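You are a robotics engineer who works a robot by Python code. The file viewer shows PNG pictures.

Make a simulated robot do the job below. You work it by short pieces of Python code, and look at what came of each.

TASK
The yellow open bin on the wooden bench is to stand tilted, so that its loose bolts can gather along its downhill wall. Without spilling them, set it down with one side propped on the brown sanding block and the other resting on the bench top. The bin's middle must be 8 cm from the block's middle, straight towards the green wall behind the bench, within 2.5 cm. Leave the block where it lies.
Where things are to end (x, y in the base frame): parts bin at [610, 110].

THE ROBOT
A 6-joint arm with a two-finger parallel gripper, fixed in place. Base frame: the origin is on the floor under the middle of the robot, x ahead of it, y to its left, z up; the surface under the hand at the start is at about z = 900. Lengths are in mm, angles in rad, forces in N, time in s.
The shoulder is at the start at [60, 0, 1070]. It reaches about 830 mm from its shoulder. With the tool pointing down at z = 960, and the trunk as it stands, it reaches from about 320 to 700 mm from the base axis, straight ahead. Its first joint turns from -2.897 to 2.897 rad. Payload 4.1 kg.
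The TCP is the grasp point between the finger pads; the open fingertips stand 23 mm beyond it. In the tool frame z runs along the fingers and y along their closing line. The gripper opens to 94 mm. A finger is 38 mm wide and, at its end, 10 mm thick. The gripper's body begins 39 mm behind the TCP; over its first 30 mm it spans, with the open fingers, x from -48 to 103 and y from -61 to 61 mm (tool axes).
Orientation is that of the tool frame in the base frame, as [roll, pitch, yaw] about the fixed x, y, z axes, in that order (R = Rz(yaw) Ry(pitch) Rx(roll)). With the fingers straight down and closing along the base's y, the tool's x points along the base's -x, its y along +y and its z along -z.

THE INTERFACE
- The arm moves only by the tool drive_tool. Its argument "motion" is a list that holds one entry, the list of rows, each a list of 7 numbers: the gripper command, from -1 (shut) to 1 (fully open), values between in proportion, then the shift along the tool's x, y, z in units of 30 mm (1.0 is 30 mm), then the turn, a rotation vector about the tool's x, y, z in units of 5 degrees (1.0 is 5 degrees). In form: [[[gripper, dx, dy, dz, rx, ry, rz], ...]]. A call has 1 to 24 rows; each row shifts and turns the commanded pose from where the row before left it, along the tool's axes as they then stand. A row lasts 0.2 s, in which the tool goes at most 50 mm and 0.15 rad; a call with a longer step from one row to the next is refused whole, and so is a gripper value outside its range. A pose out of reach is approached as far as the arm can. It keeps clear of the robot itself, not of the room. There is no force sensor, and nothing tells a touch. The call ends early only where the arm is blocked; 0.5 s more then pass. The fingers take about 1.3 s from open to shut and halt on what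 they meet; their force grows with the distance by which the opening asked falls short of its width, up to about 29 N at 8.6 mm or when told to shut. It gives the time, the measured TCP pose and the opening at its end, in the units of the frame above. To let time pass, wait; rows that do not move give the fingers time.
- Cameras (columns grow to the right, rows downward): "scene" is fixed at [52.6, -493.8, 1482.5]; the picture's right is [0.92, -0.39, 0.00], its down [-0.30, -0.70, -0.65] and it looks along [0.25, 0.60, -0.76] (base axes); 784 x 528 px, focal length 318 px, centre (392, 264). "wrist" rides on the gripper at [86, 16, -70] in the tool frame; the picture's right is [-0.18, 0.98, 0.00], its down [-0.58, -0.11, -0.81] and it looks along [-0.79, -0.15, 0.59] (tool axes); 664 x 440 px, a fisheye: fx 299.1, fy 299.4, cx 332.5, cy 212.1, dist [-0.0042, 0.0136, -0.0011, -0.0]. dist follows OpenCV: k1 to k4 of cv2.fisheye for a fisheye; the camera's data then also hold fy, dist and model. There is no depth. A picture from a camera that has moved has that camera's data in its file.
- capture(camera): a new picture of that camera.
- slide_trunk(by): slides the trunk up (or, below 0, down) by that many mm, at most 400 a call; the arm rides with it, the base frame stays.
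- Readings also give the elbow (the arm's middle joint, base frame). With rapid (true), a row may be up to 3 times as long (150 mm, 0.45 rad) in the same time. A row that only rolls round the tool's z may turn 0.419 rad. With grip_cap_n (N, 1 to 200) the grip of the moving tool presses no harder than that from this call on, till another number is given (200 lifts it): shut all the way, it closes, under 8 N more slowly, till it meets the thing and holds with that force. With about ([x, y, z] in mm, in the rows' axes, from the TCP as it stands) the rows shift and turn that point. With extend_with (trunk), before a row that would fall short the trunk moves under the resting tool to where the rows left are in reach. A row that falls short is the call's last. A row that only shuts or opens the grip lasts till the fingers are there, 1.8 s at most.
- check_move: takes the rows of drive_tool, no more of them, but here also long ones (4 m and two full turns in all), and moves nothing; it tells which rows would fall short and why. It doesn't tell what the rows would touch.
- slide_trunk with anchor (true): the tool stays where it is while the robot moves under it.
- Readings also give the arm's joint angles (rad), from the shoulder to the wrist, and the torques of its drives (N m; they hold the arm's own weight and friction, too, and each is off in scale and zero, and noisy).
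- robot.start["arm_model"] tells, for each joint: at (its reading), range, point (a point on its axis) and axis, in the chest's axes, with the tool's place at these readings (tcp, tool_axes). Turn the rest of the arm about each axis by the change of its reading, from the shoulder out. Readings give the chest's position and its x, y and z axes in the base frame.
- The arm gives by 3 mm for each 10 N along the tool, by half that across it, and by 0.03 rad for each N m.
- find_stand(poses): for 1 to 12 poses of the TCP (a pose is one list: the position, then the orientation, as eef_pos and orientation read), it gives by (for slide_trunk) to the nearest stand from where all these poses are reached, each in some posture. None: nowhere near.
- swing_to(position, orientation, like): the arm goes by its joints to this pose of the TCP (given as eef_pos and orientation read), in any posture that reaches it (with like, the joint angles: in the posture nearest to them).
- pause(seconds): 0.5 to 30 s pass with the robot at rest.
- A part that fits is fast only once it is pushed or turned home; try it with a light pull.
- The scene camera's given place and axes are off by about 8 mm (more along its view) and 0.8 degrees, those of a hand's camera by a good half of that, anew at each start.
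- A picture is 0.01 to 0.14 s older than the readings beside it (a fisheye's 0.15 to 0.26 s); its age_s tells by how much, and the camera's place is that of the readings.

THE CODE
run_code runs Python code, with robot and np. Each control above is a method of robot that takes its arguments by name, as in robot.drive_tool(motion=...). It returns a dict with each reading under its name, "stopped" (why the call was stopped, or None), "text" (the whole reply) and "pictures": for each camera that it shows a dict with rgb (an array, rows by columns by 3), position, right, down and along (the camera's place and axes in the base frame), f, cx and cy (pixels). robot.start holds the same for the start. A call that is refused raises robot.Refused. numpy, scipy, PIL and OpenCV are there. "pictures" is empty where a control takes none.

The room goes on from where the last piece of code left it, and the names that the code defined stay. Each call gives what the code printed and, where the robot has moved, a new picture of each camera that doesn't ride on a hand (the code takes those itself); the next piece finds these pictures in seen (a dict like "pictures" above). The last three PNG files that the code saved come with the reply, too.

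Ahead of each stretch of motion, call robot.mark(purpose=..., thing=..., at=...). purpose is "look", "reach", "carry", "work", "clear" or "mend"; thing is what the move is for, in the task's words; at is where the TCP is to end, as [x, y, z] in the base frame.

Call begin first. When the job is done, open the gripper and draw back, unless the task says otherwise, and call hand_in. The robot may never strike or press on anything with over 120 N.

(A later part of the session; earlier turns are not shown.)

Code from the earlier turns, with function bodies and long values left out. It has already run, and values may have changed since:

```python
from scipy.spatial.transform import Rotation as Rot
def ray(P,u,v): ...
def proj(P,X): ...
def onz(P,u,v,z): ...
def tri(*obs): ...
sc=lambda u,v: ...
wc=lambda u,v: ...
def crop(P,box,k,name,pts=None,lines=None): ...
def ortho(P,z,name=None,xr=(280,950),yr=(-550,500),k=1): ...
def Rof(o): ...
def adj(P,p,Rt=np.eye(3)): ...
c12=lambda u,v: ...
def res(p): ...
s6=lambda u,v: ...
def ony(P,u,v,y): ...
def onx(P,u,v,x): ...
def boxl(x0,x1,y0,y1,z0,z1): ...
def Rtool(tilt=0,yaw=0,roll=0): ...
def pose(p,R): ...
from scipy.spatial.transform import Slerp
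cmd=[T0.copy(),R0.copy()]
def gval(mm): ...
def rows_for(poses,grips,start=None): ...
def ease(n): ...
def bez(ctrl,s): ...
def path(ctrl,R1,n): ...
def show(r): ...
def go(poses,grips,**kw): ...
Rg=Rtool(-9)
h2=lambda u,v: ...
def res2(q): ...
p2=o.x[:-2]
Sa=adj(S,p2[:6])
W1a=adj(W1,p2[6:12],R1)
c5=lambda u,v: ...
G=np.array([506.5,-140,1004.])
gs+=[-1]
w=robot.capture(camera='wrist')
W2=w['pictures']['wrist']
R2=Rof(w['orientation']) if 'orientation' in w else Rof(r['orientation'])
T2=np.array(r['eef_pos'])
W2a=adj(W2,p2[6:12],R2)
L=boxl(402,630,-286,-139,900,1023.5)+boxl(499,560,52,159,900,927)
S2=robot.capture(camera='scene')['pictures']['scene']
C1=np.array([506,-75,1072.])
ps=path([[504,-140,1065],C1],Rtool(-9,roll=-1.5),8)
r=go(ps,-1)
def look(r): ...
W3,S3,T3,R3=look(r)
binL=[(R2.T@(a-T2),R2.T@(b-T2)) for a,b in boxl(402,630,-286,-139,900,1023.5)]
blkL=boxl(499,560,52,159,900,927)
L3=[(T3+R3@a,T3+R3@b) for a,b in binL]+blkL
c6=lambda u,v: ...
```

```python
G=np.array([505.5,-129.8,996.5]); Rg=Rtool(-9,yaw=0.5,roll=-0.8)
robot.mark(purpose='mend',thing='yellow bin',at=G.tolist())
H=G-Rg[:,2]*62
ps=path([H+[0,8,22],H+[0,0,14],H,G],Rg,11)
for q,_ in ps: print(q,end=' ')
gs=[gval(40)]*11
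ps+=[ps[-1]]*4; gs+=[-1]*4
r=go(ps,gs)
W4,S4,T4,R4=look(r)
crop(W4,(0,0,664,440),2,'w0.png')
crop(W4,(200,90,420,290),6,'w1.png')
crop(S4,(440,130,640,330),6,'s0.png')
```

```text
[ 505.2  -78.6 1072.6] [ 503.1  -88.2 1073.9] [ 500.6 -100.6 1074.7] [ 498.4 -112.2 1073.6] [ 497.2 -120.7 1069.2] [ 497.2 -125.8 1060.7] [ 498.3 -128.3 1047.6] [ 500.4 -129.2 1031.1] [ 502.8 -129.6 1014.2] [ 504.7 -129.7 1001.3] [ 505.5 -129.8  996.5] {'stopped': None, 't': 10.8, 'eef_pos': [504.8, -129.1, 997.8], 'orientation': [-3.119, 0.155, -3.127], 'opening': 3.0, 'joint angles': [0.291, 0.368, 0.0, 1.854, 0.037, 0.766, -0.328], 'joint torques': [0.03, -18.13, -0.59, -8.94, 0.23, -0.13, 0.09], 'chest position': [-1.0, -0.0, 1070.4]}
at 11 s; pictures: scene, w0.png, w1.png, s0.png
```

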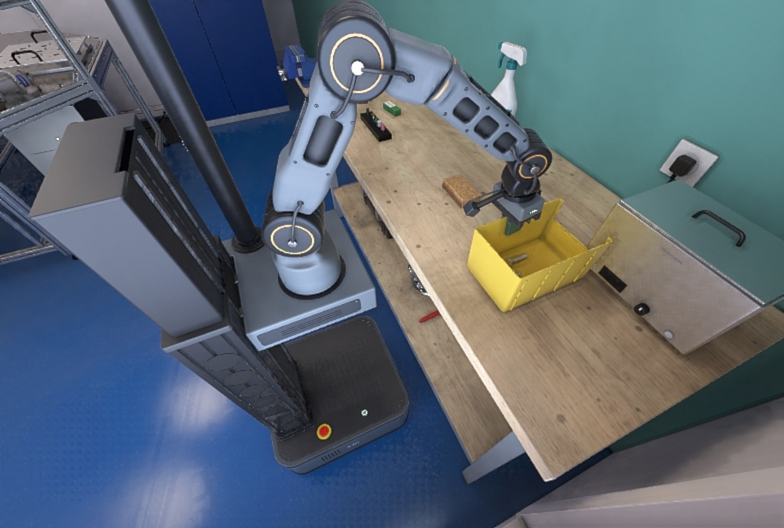

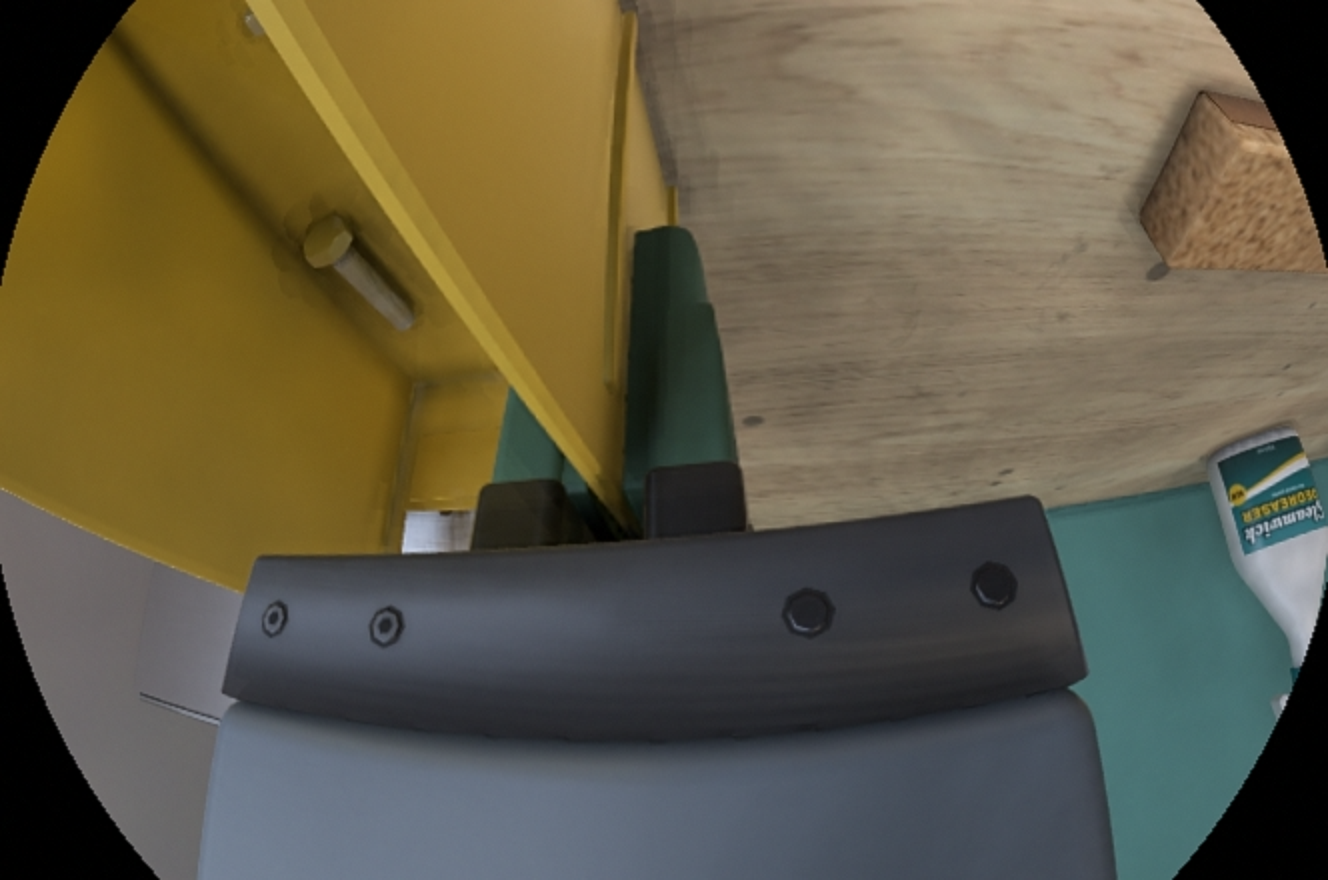

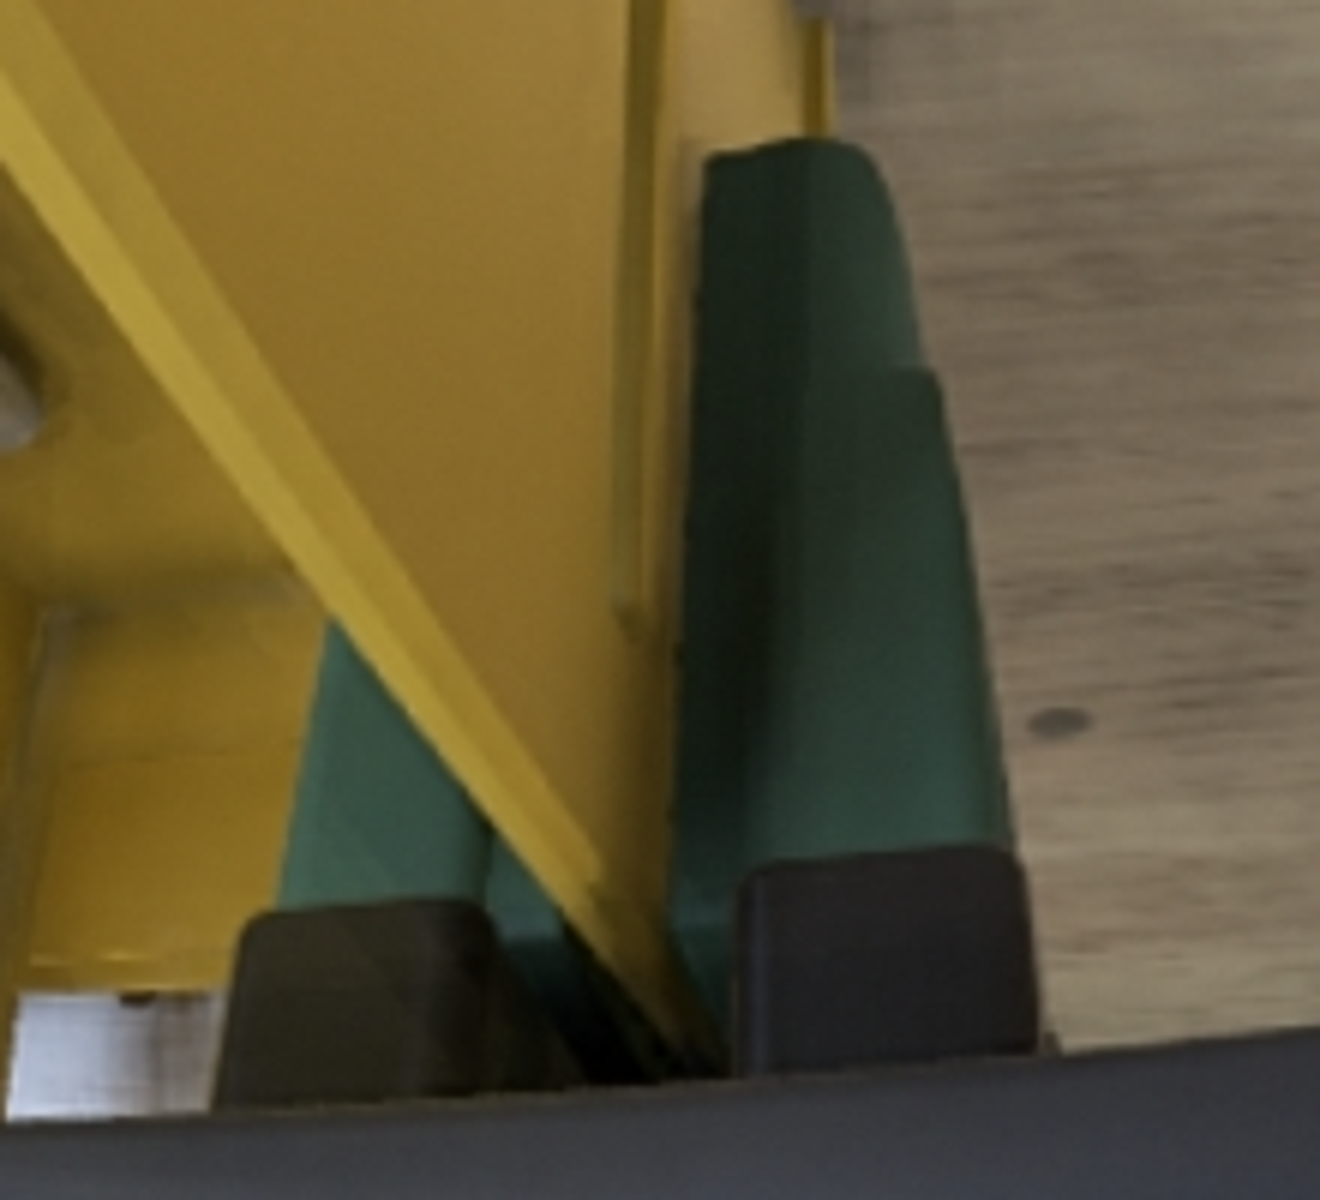

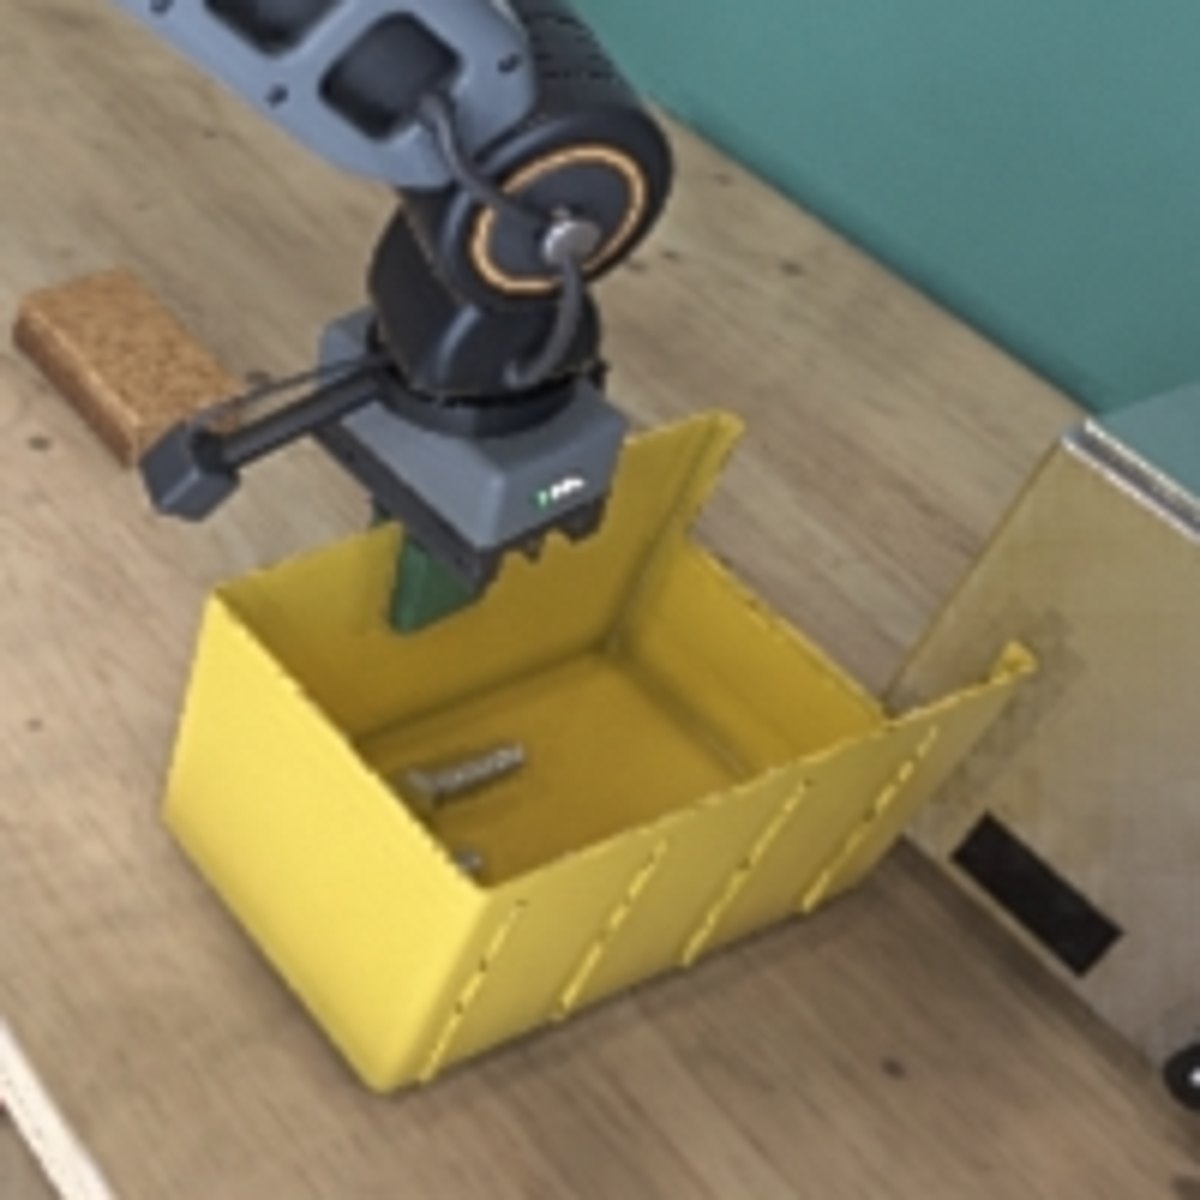

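```python
C1=G+[0,0,16]
robot.mark(purpose='carry',thing='yellow bin',at=C1.tolist())
r=go(path([C1],Rg,5),-1)
W5,S5,T5,R5=look(r)
crop(W5,(0,0,664,440),2,'w0.png')
crop(W5,(200,90,420,290),6,'w1.png')
crop(S5,(440,130,640,330),6,'s0.png')
```

```text
{'stopped': None, 't': 12.2, 'eef_pos': [504.9, -128.6, 1013.2], 'orientation': [-3.13, 0.154, -3.131], 'opening': 3.0, 'joint angles': [0.295, 0.346, 0.0, 1.836, 0.051, 0.808, -0.337], 'joint torques': [0.23, -21.48, -0.55, -10.59, -0.19, -0.7, -0.17], 'chest position': [-0.7, -0.1, 1070.4]}
at 12 s; pictures: scene, w0.png, w1.png, s0.png
```

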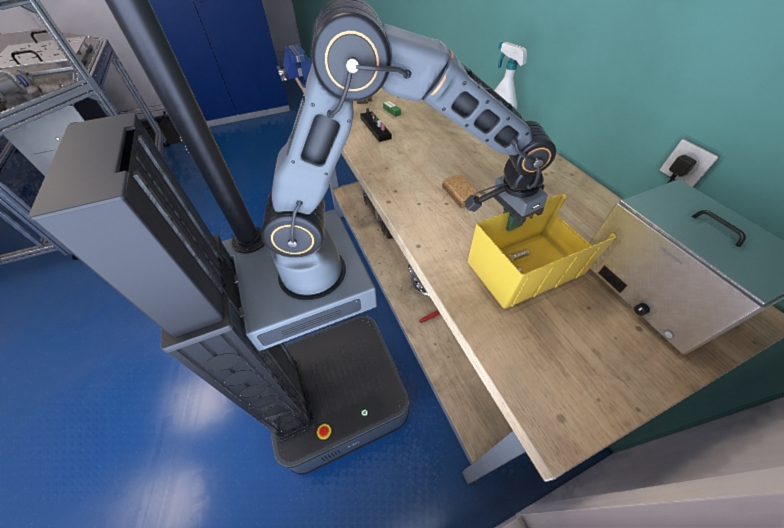

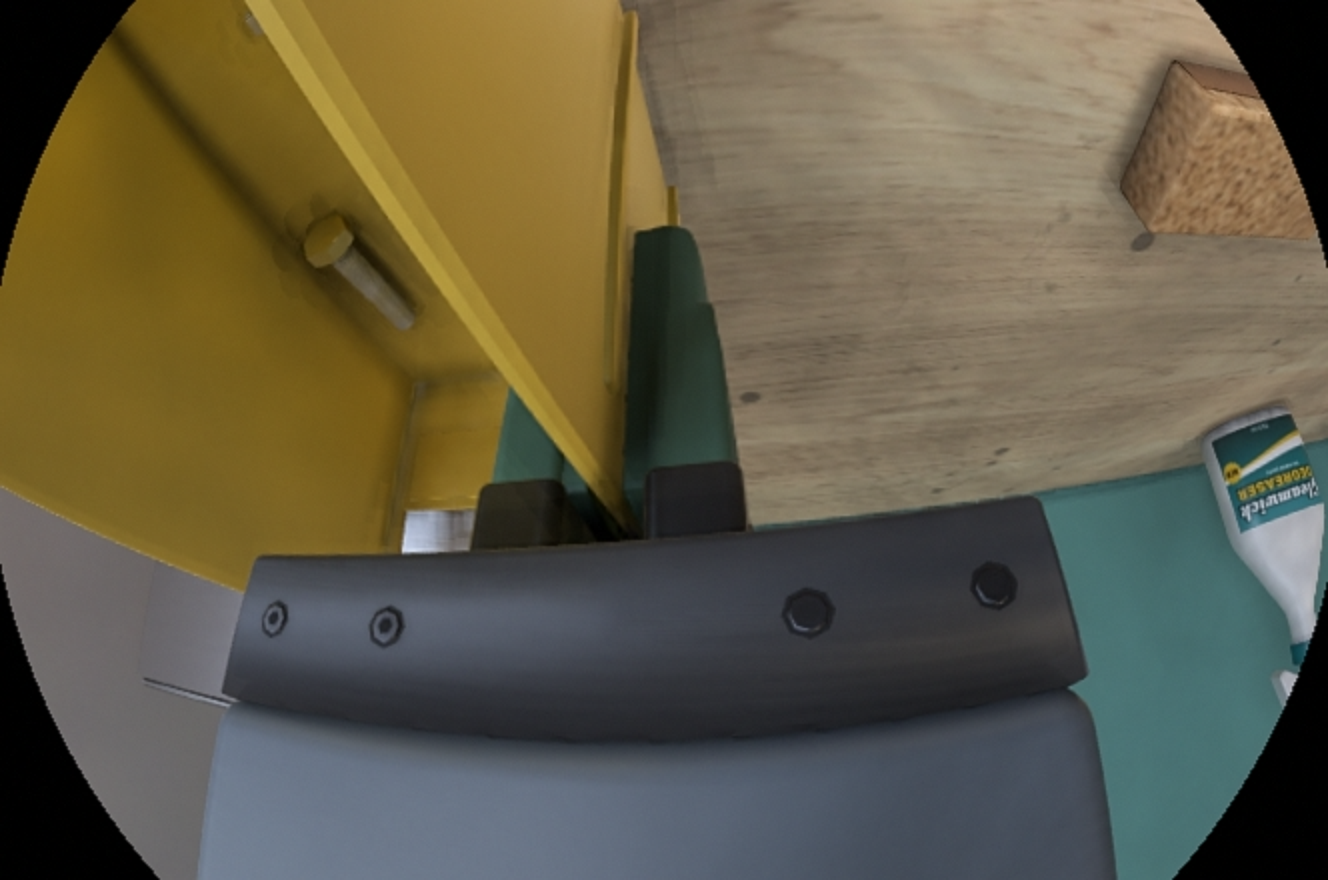

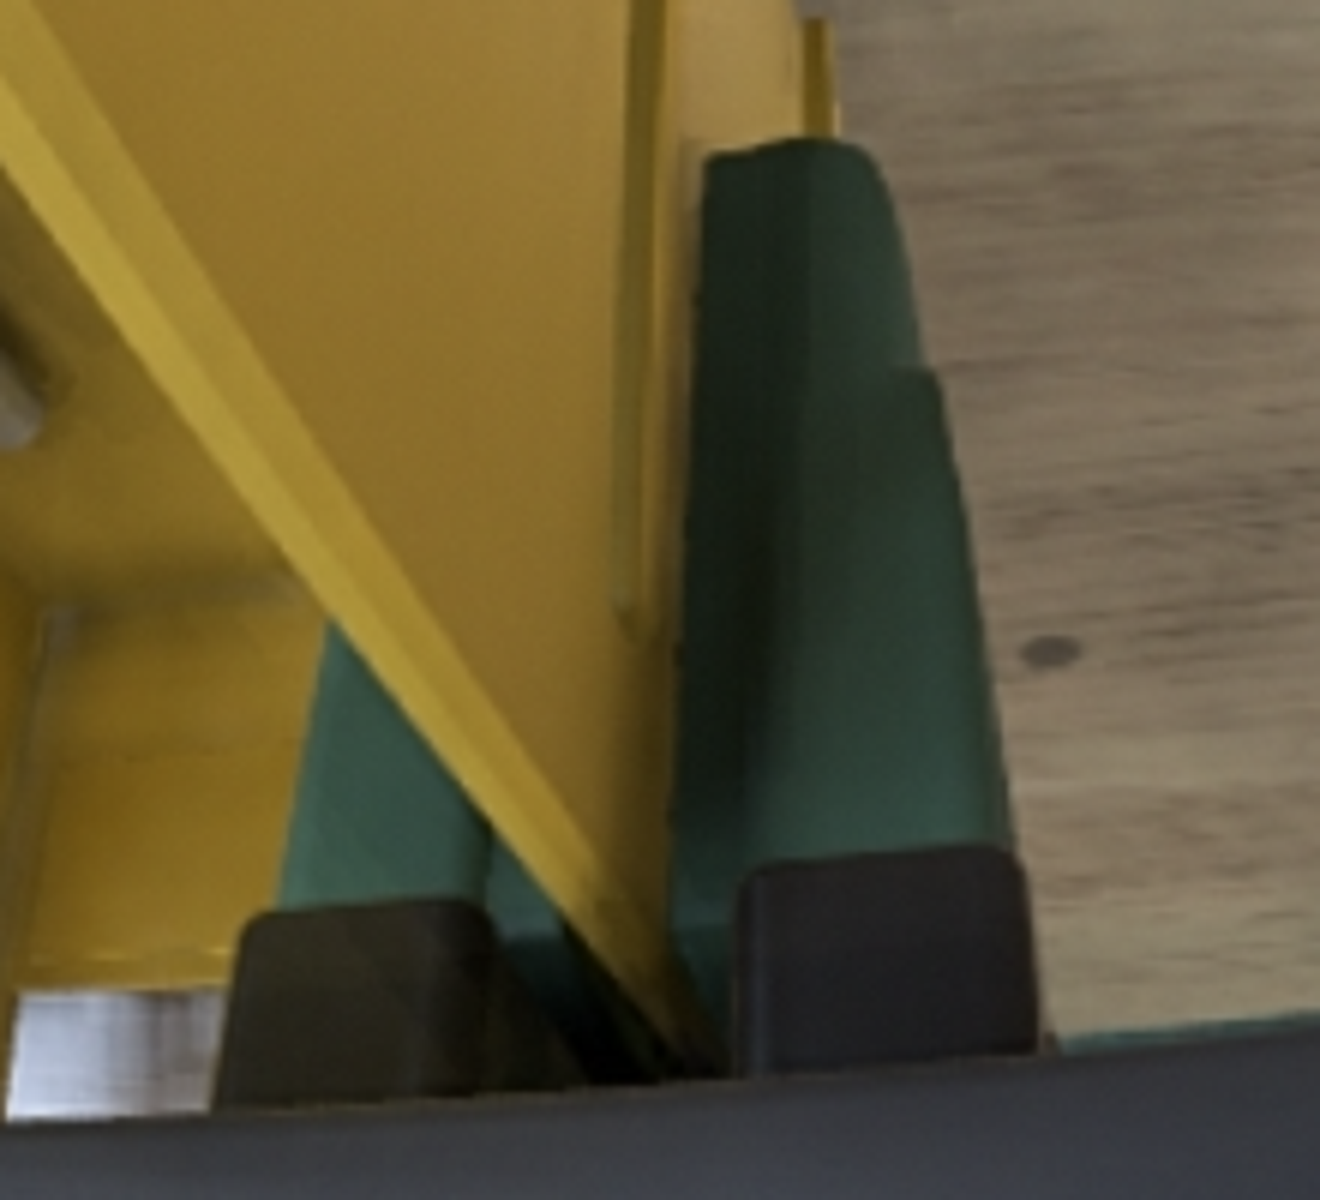

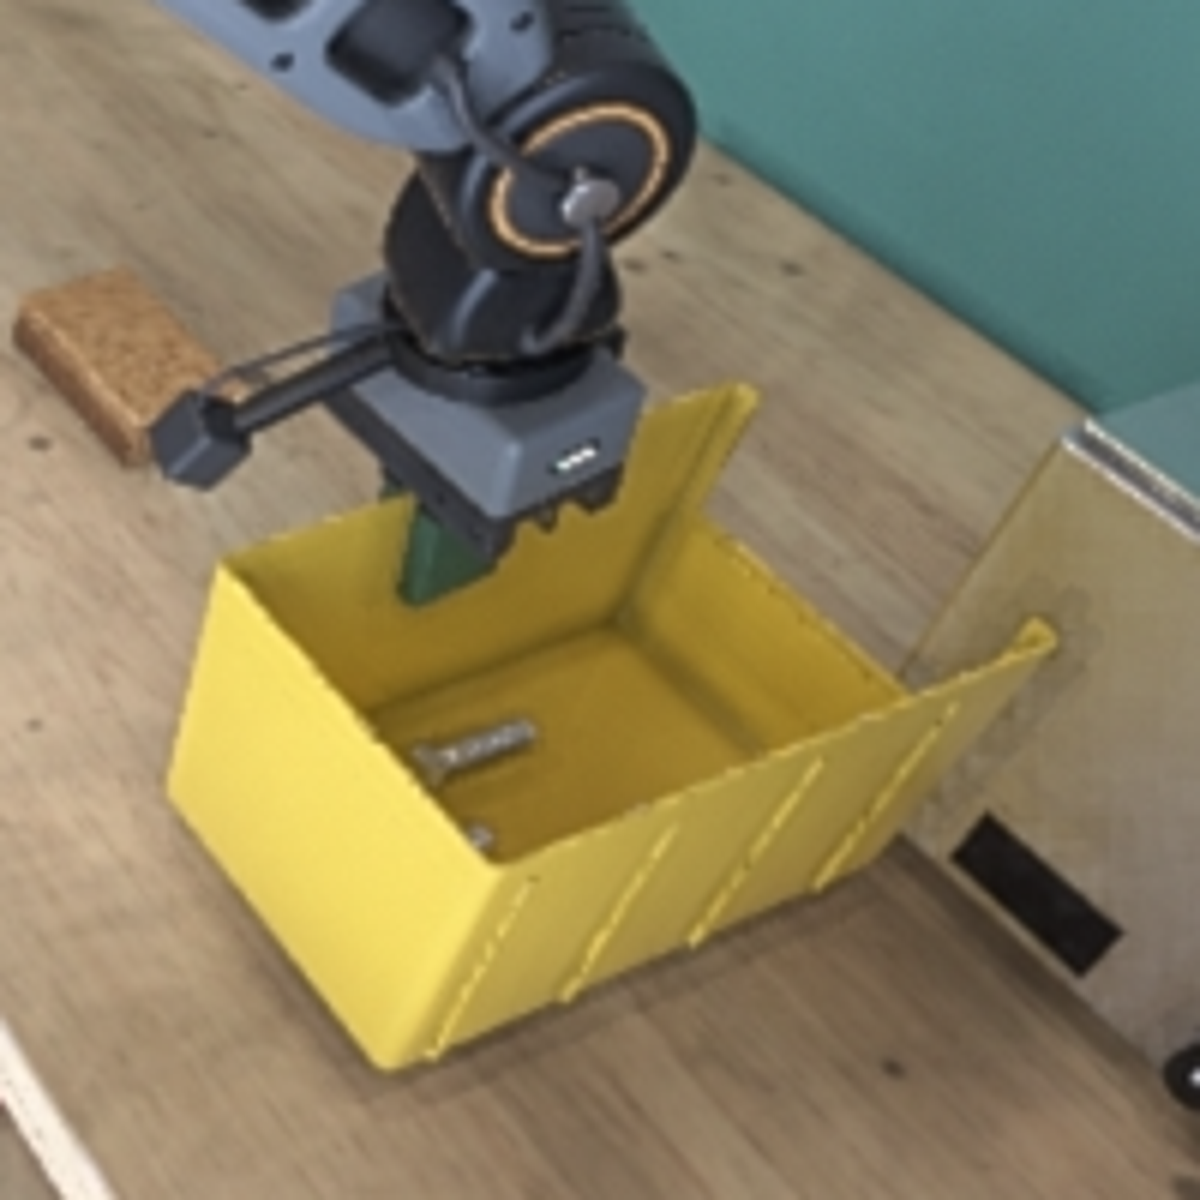

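```python
Rb4=Rot.from_euler('z',0.7,degrees=True).as_matrix(); Ob4=np.array([514.5,-202,900.3])
Rtb=R4.T@Rb4; Otb=R4.T@(Ob4-T4)     # bin frame in the tool frame
binB=boxl(-114,114,-73.5,73.5,0,123)
def binlines(T,R): return [(T+R@(Otb+Rtb@a),T+R@(Otb+Rtb@b)) for a,b in binB]
th=10.0
Rbf=Rot.from_euler('y',th,degrees=True).as_matrix()
Obf=np.array([602,106.5,900.3+112*np.sin(np.radians(th))])
Rf=Rbf@Rtb.T; Tf=Obf-Rf@Otb
print('final TCP',Tf,Rot.from_matrix(Rf).as_euler('xyz').round(3).tolist())
Hf=Tf+[0,0,14]
ctrl=[cmd[0],[503,-125,1075],[490,-20,1065],[545,150,1060],Tf+[0,0,42],Hf]
sl=Slerp([0,1],Rot.from_matrix([cmd[1],Rf]))
ps=[]
for s in ease(22):
    u=np.clip((s-.4)/.6,0,1); u=u*u*(3-2*u)
    ps.append((bez(ctrl,s),sl(u).as_matrix()))
gx,gy=np.meshgrid(np.linspace(-114,114,58),np.linspace(-74,74,38)); Bt=np.c_[gx.ravel(),gy.ravel(),0*gx.ravel()]
for q,Q in ps:
    X=q+(Otb+Bt@Rtb.T)@Q.T
    m=(X[:,0]>494)&(X[:,0]<562)&(X[:,1]>42)&(X[:,1]<165)
    print(q,'low',round(X[:,2].min()-900),'over block',round(X[m,2].min()-927.5) if m.any() else None,'xmax',round(X[:,0].max()),'ymin',round(X[:,1].min()))
print(robot.check_move(motion=[rows_for(ps+[(Tf,Rf)],[-1]*23)])['text'])
print('box left side',onz(W1a,*h2(618,420),900),onz(W1a,*h2(585,368),900),onz(W3,*h2(520,395),900))
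```

```text
final TCP [ 610.3  179.5 1017.3] [-3.119, -0.02, -3.139]
[ 505.4 -129.7 1014.1] low 15 over block None xmax 630 ymin -277
[ 505.2 -128.9 1018.5] low 20 over block None xmax 629 ymin -276
[ 504.8 -126.7 1025.2] low 26 over block None xmax 629 ymin -274
[ 504.2 -121.8 1033.1] low 34 over block None xmax 628 ymin -269
[ 503.7 -112.7 1041.2] low 42 over block None xmax 628 ymin -260
[ 503.7  -98.3 1048.5] low 50 over block None xmax 628 ymin -245
[ 504.8  -77.8 1054.4] low 55 over block None xmax 629 ymin -225
[ 507.8  -51.1 1058.5] low 60 over block None xmax 632 ymin -198
[ 513.2  -19.5 1060.9] low 62 over block None xmax 637 ymin -166
[ 521.4   15.3 1061.8] low 63 over block None xmax 645 ymin -132
[ 532.3   50.7 1061.4] low 61 over block 36 xmax 655 ymin -96
[ 545.1   84.2 1060.1] low 58 over block 34 xmax 666 ymin -63
[ 558.9  113.5 1058.2] low 53 over block 33 xmax 676 ymin -34
[ 572.5  137.1 1055.6] low 47 over block 31 xmax 687 ymin -10
[ 584.7  154.6 1052.4] low 41 over block 29 xmax 696 ymin 8
[ 594.6  166.3 1048.8] low 35 over block 27 xmax 703 ymin 19
[ 601.9  173.4 1044.9] low 29 over block 25 xmax 708 ymin 26
[ 606.5  177.2 1040.8] low 24 over block 22 xmax 712 ymin 30
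[ 609.   178.8 1037.1] low 20 over block 19 xmax 713 ymin 32
[ 610.   179.4 1034. ] low 17 over block 16 xmax 714 ymin 32
[ 610.2  179.5 1032. ] low 15 over block 14 xmax 714 ymin 32
[ 610.3  179.5 1031.3] low 14 over block 14 xmax 714 ymin 32
every row is in reach
box left side [ 816.5 -227.4  900. ] [ 736.3 -231.2  900. ] [ 768.4 -228.5  900. ]
at 12 s; pictures: scene
```

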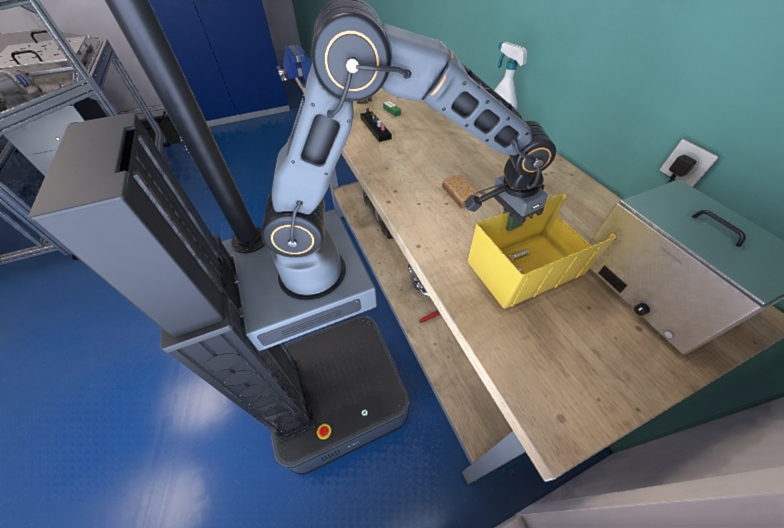

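```python
robot.mark(purpose='carry',thing='yellow bin',at=Tf.tolist())
r=go(ps,-1)
W6,S6,T6,R6=look(r)
crop(W6,(0,0,664,440),2,'w0.png')
crop(S6,(420,90,570,240),8,'s0.png',lines=binlines(T6,R6)+blkL)
crop(S6,(420,90,570,240),8,'s1.png')
```

```text
{'stopped': None, 't': 16.9, 'eef_pos': [610.6, 180.5, 1033.1], 'orientation': [-3.118, -0.02, -3.138], 'opening': 3.0, 'joint angles': [-0.321, 0.798, 0.0, 1.04, -0.016, 1.332, 0.321], 'joint torques': [-0.22, -29.13, -0.57, -11.33, -0.43, 0.18, -0.01], 'chest position': [-0.7, 0.1, 1070.4]}
at 17 s; pictures: scene, w0.png, s0.png, s1.png
```

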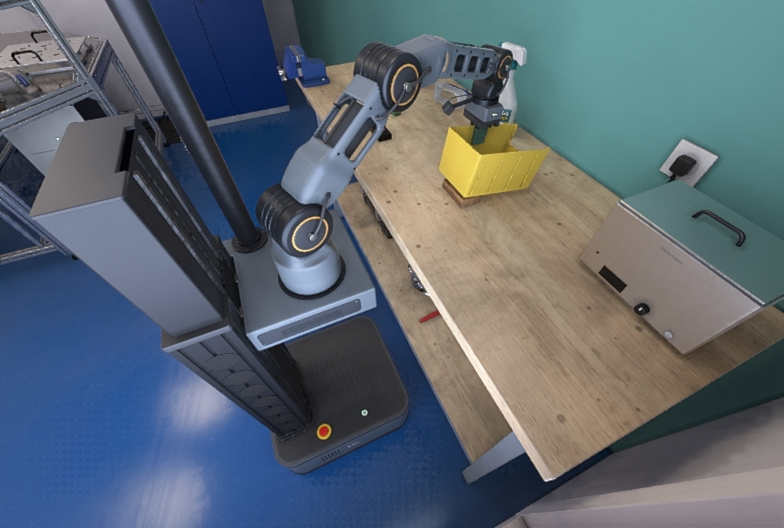

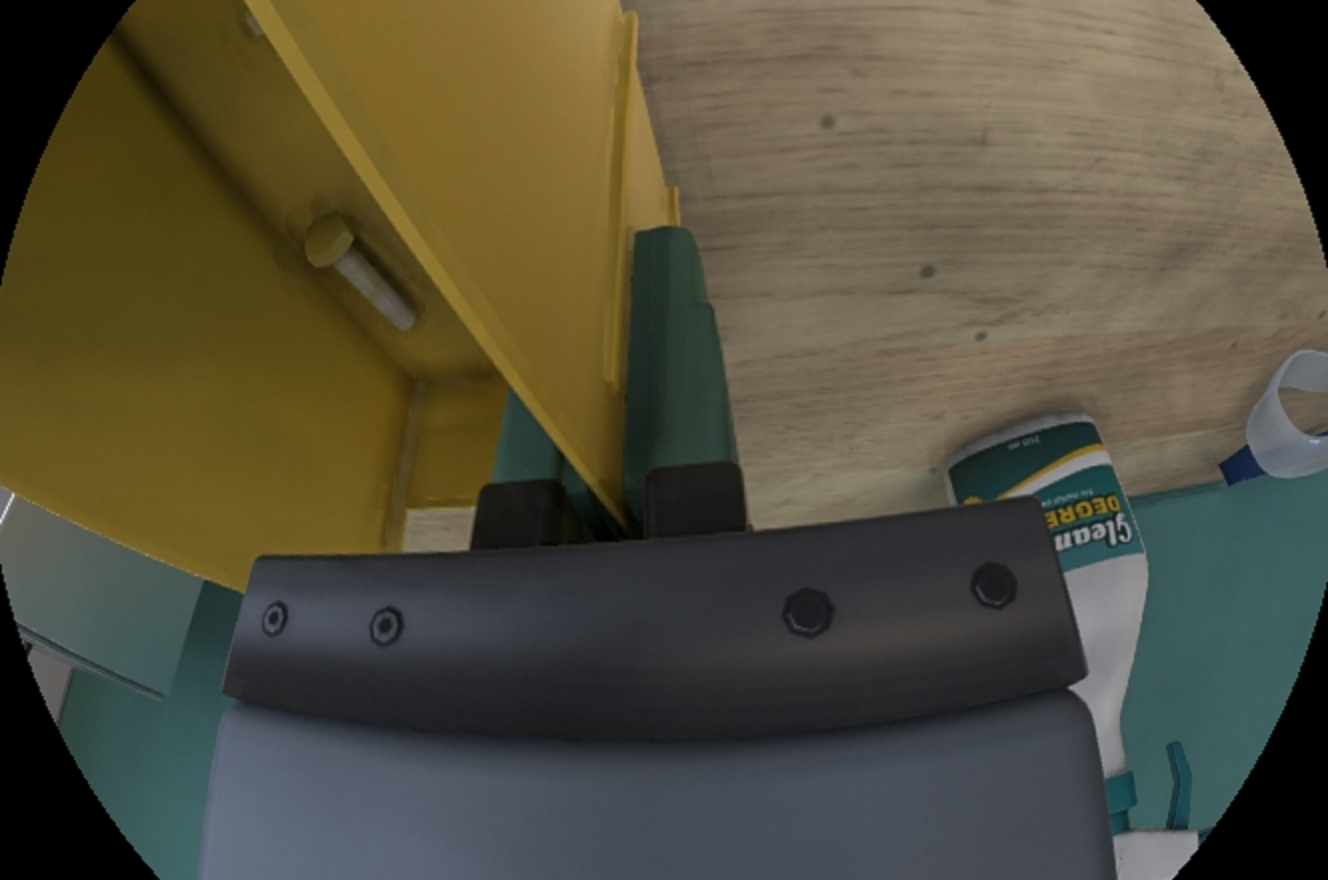

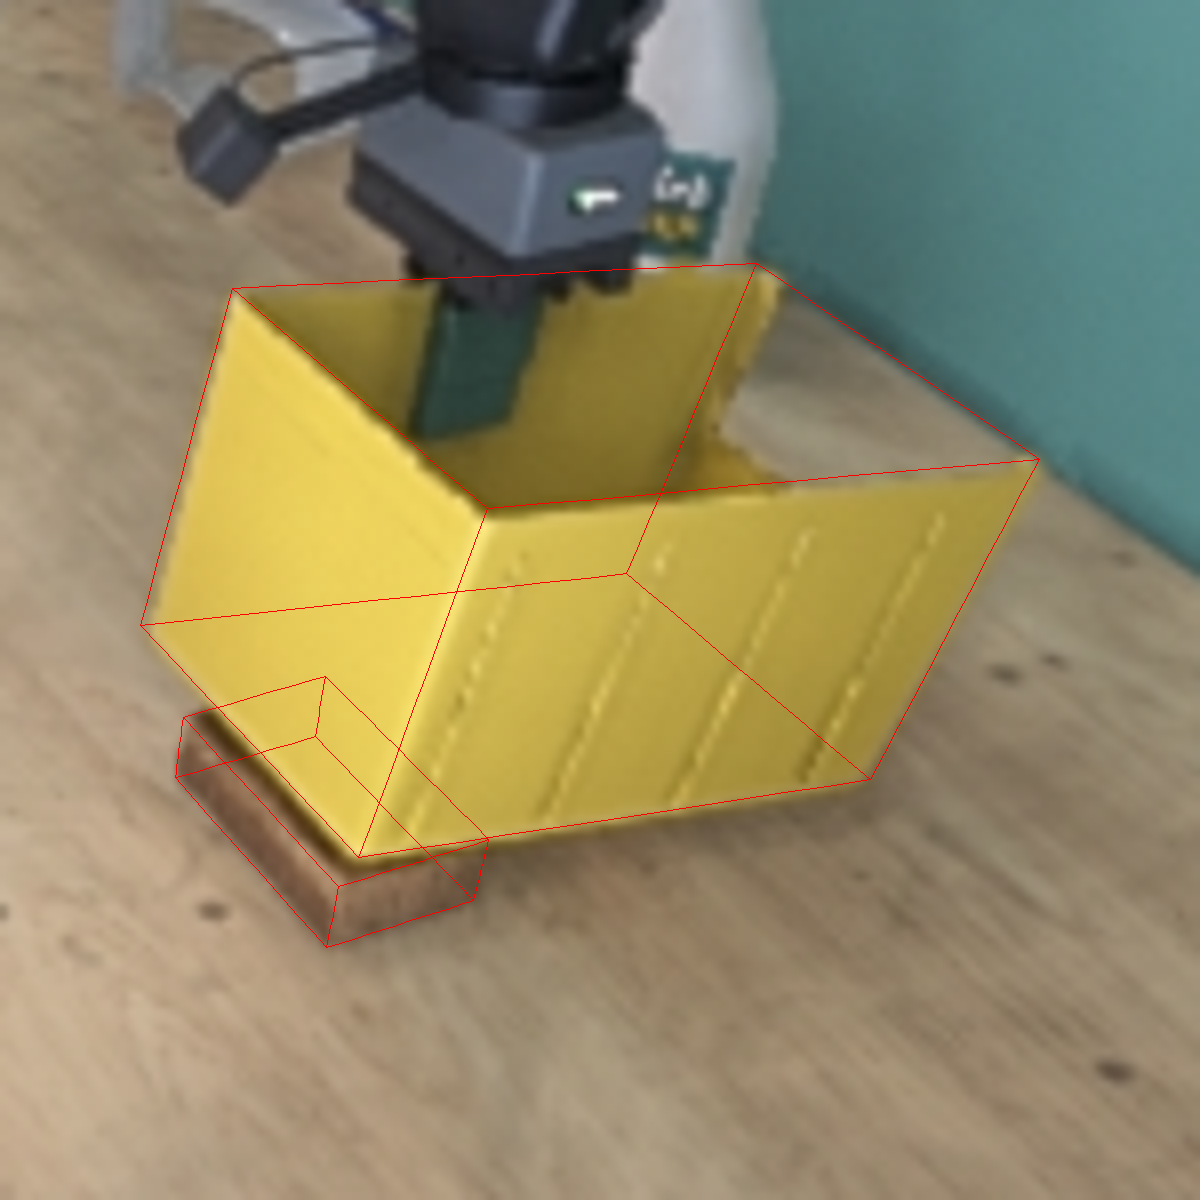

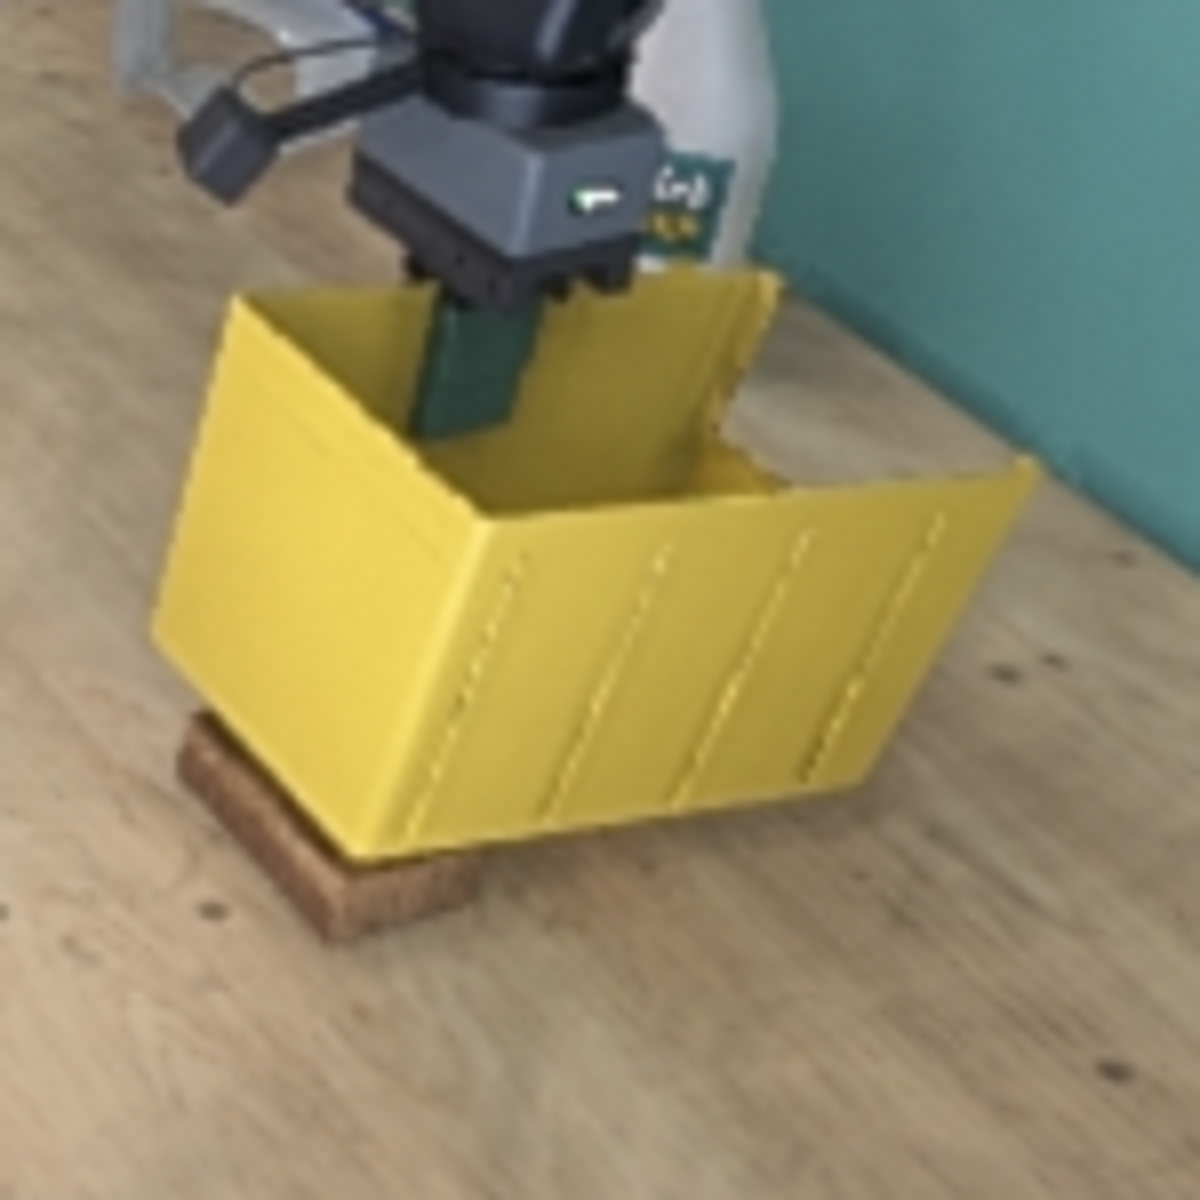

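```python
Tp=Tf+[0,-0.5,-2.5]
robot.mark(purpose='carry',thing='yellow bin',at=Tp.tolist())
r=go(path([Tp],Rf,6),-1)
W7,S7,T7,R7=look(r)
crop(W7,(0,0,664,440),2,'w0.png')
crop(S7,(420,90,570,240),8,'s1.png')
```

```text
{'stopped': None, 't': 18.3, 'eef_pos': [610.5, 179.8, 1020.5], 'orientation': [-3.112, -0.027, -3.136], 'opening': 3.0, 'joint angles': [-0.321, 0.815, 0.0, 1.042, -0.019, 1.319, 0.321], 'joint torques': [-0.67, -20.55, -0.34, -7.09, -0.32, 0.06, 0.09], 'chest position': [-1.1, -0.1, 1070.6]}
at 18 s; pictures: scene, w0.png, s1.png
```

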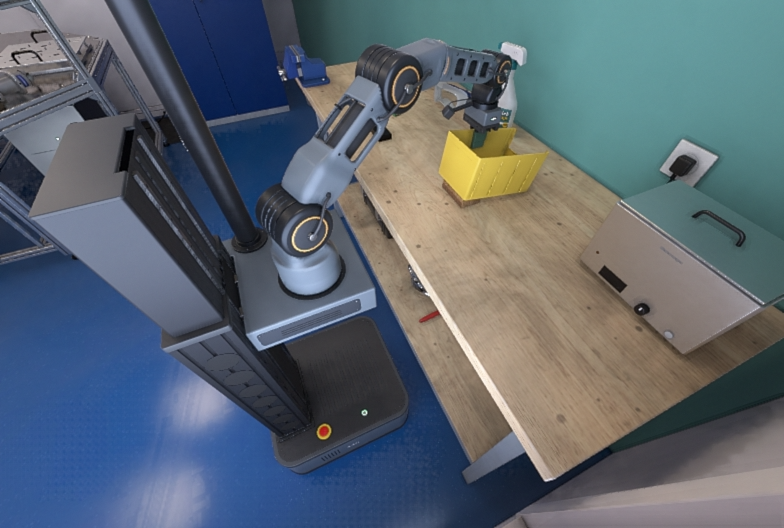

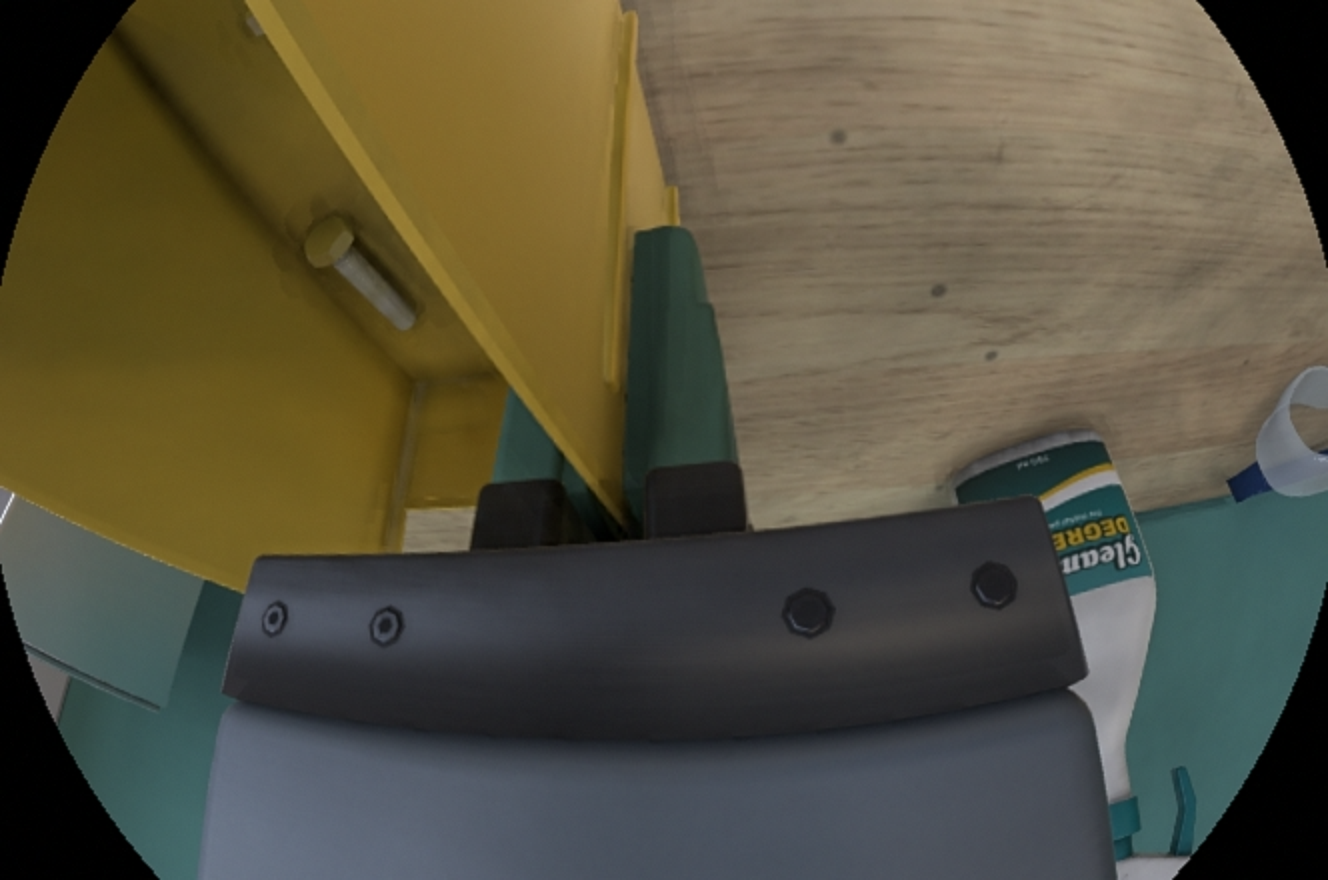

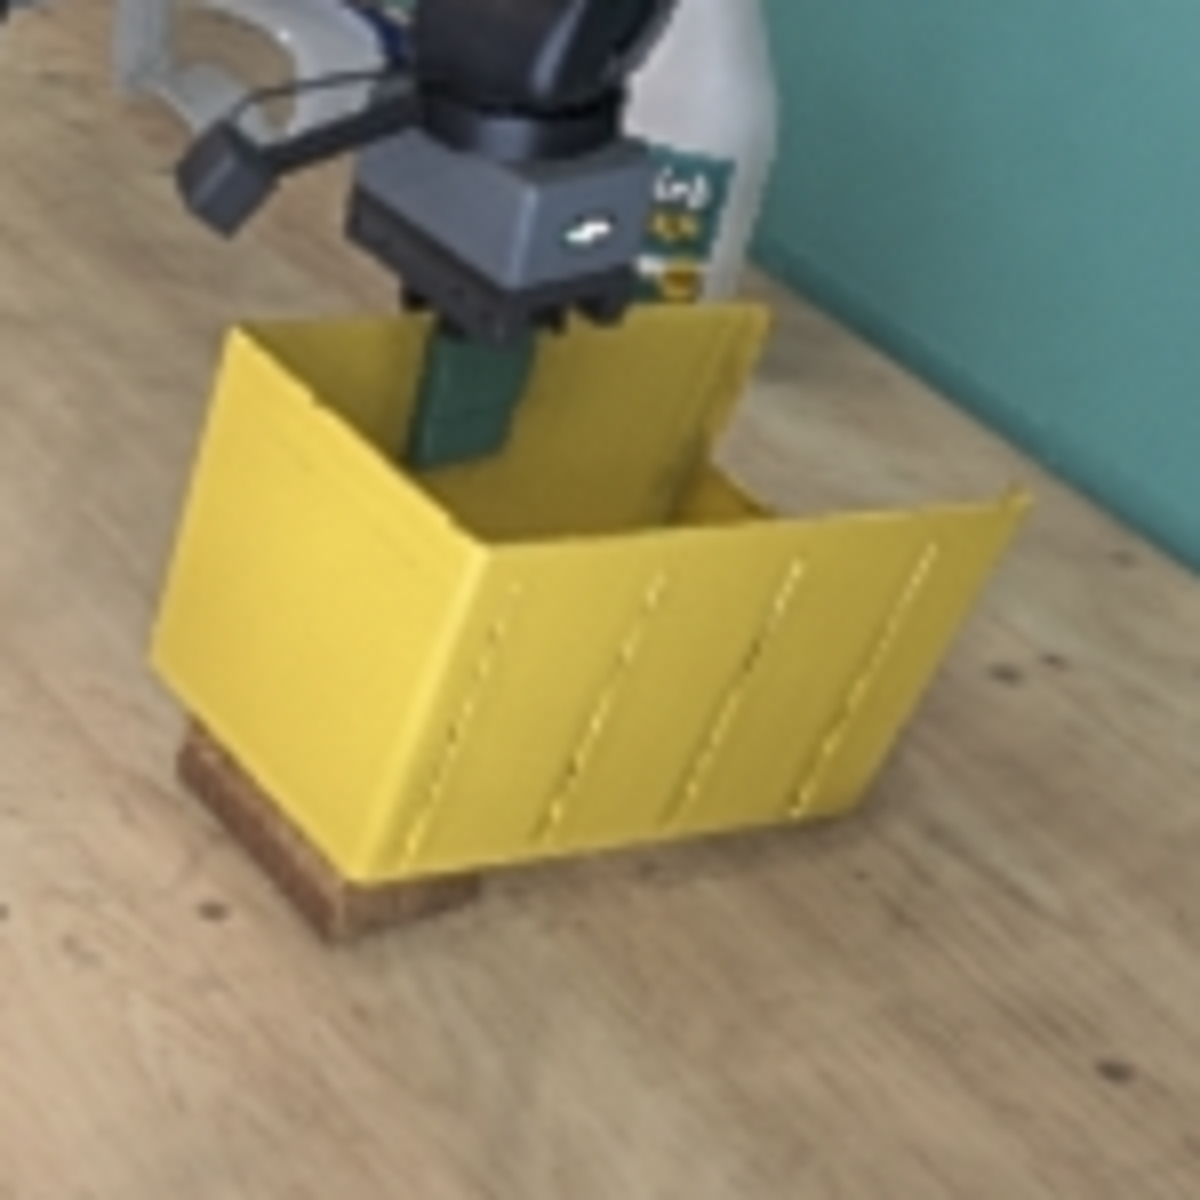

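```python
E=np.array([520,140,1160.])
robot.mark(purpose='clear',thing='yellow bin',at=E.tolist())
Tr=Tp+[0,0,3.5]
r=go([(Tr,Rf),(Tr,Rf),(Tr,Rf)],[-1,gval(44),gval(44)])
assert r['opening']>30
ps=path([Tr+[0,0,70],Tr+[-10,0,115],E],Rtool(0),11)
gs=[gval(44)]*5+list(np.linspace(gval(44),1,4)[1:])+[1]*3
c=robot.check_move(motion=[rows_for(ps,gs)]); print(c['text'])
assert 'every row' in c['text']
r=go(ps,gs)
W8,S8,T8,R8=look(r)
Lf=binlines(T7,R7)+blkL
crop(W8,(0,0,664,440),2,'w0.png')
crop(S8,(420,90,570,240),8,'s0.png',lines=Lf)
crop(S8,(420,90,570,240),8,'s1.png')
```

```text
{'stopped': None, 't': 19.6, 'eef_pos': [610.5, 179.3, 1019.5], 'orientation': [-3.121, -0.022, -3.138], 'opening': 44.0, 'joint angles': [-0.319, 0.805, 0.0, 1.063, -0.014, 1.299, 0.319], 'joint torques': [-0.1, -26.37, -0.48, -9.58, -0.09, -0.05, -0.01], 'chest position': [-1.0, -0.0, 1070.4]}
every row is in reach
{'stopped': None, 't': 22.3, 'eef_pos': [519.5, 141.0, 1159.7], 'orientation': [-3.137, -0.006, -3.137], 'opening': 94.1, 'joint angles': [-0.297, 0.354, 0.0, 1.36, -0.002, 1.433, 0.293], 'joint torques': [0.36, -18.82, -0.28, -10.25, -0.11, 0.17, -0.12], 'chest position': [-0.9, 0.1, 1070.4]}
at 22 s; pictures: scene, w0.png, s0.png, s1.png
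```

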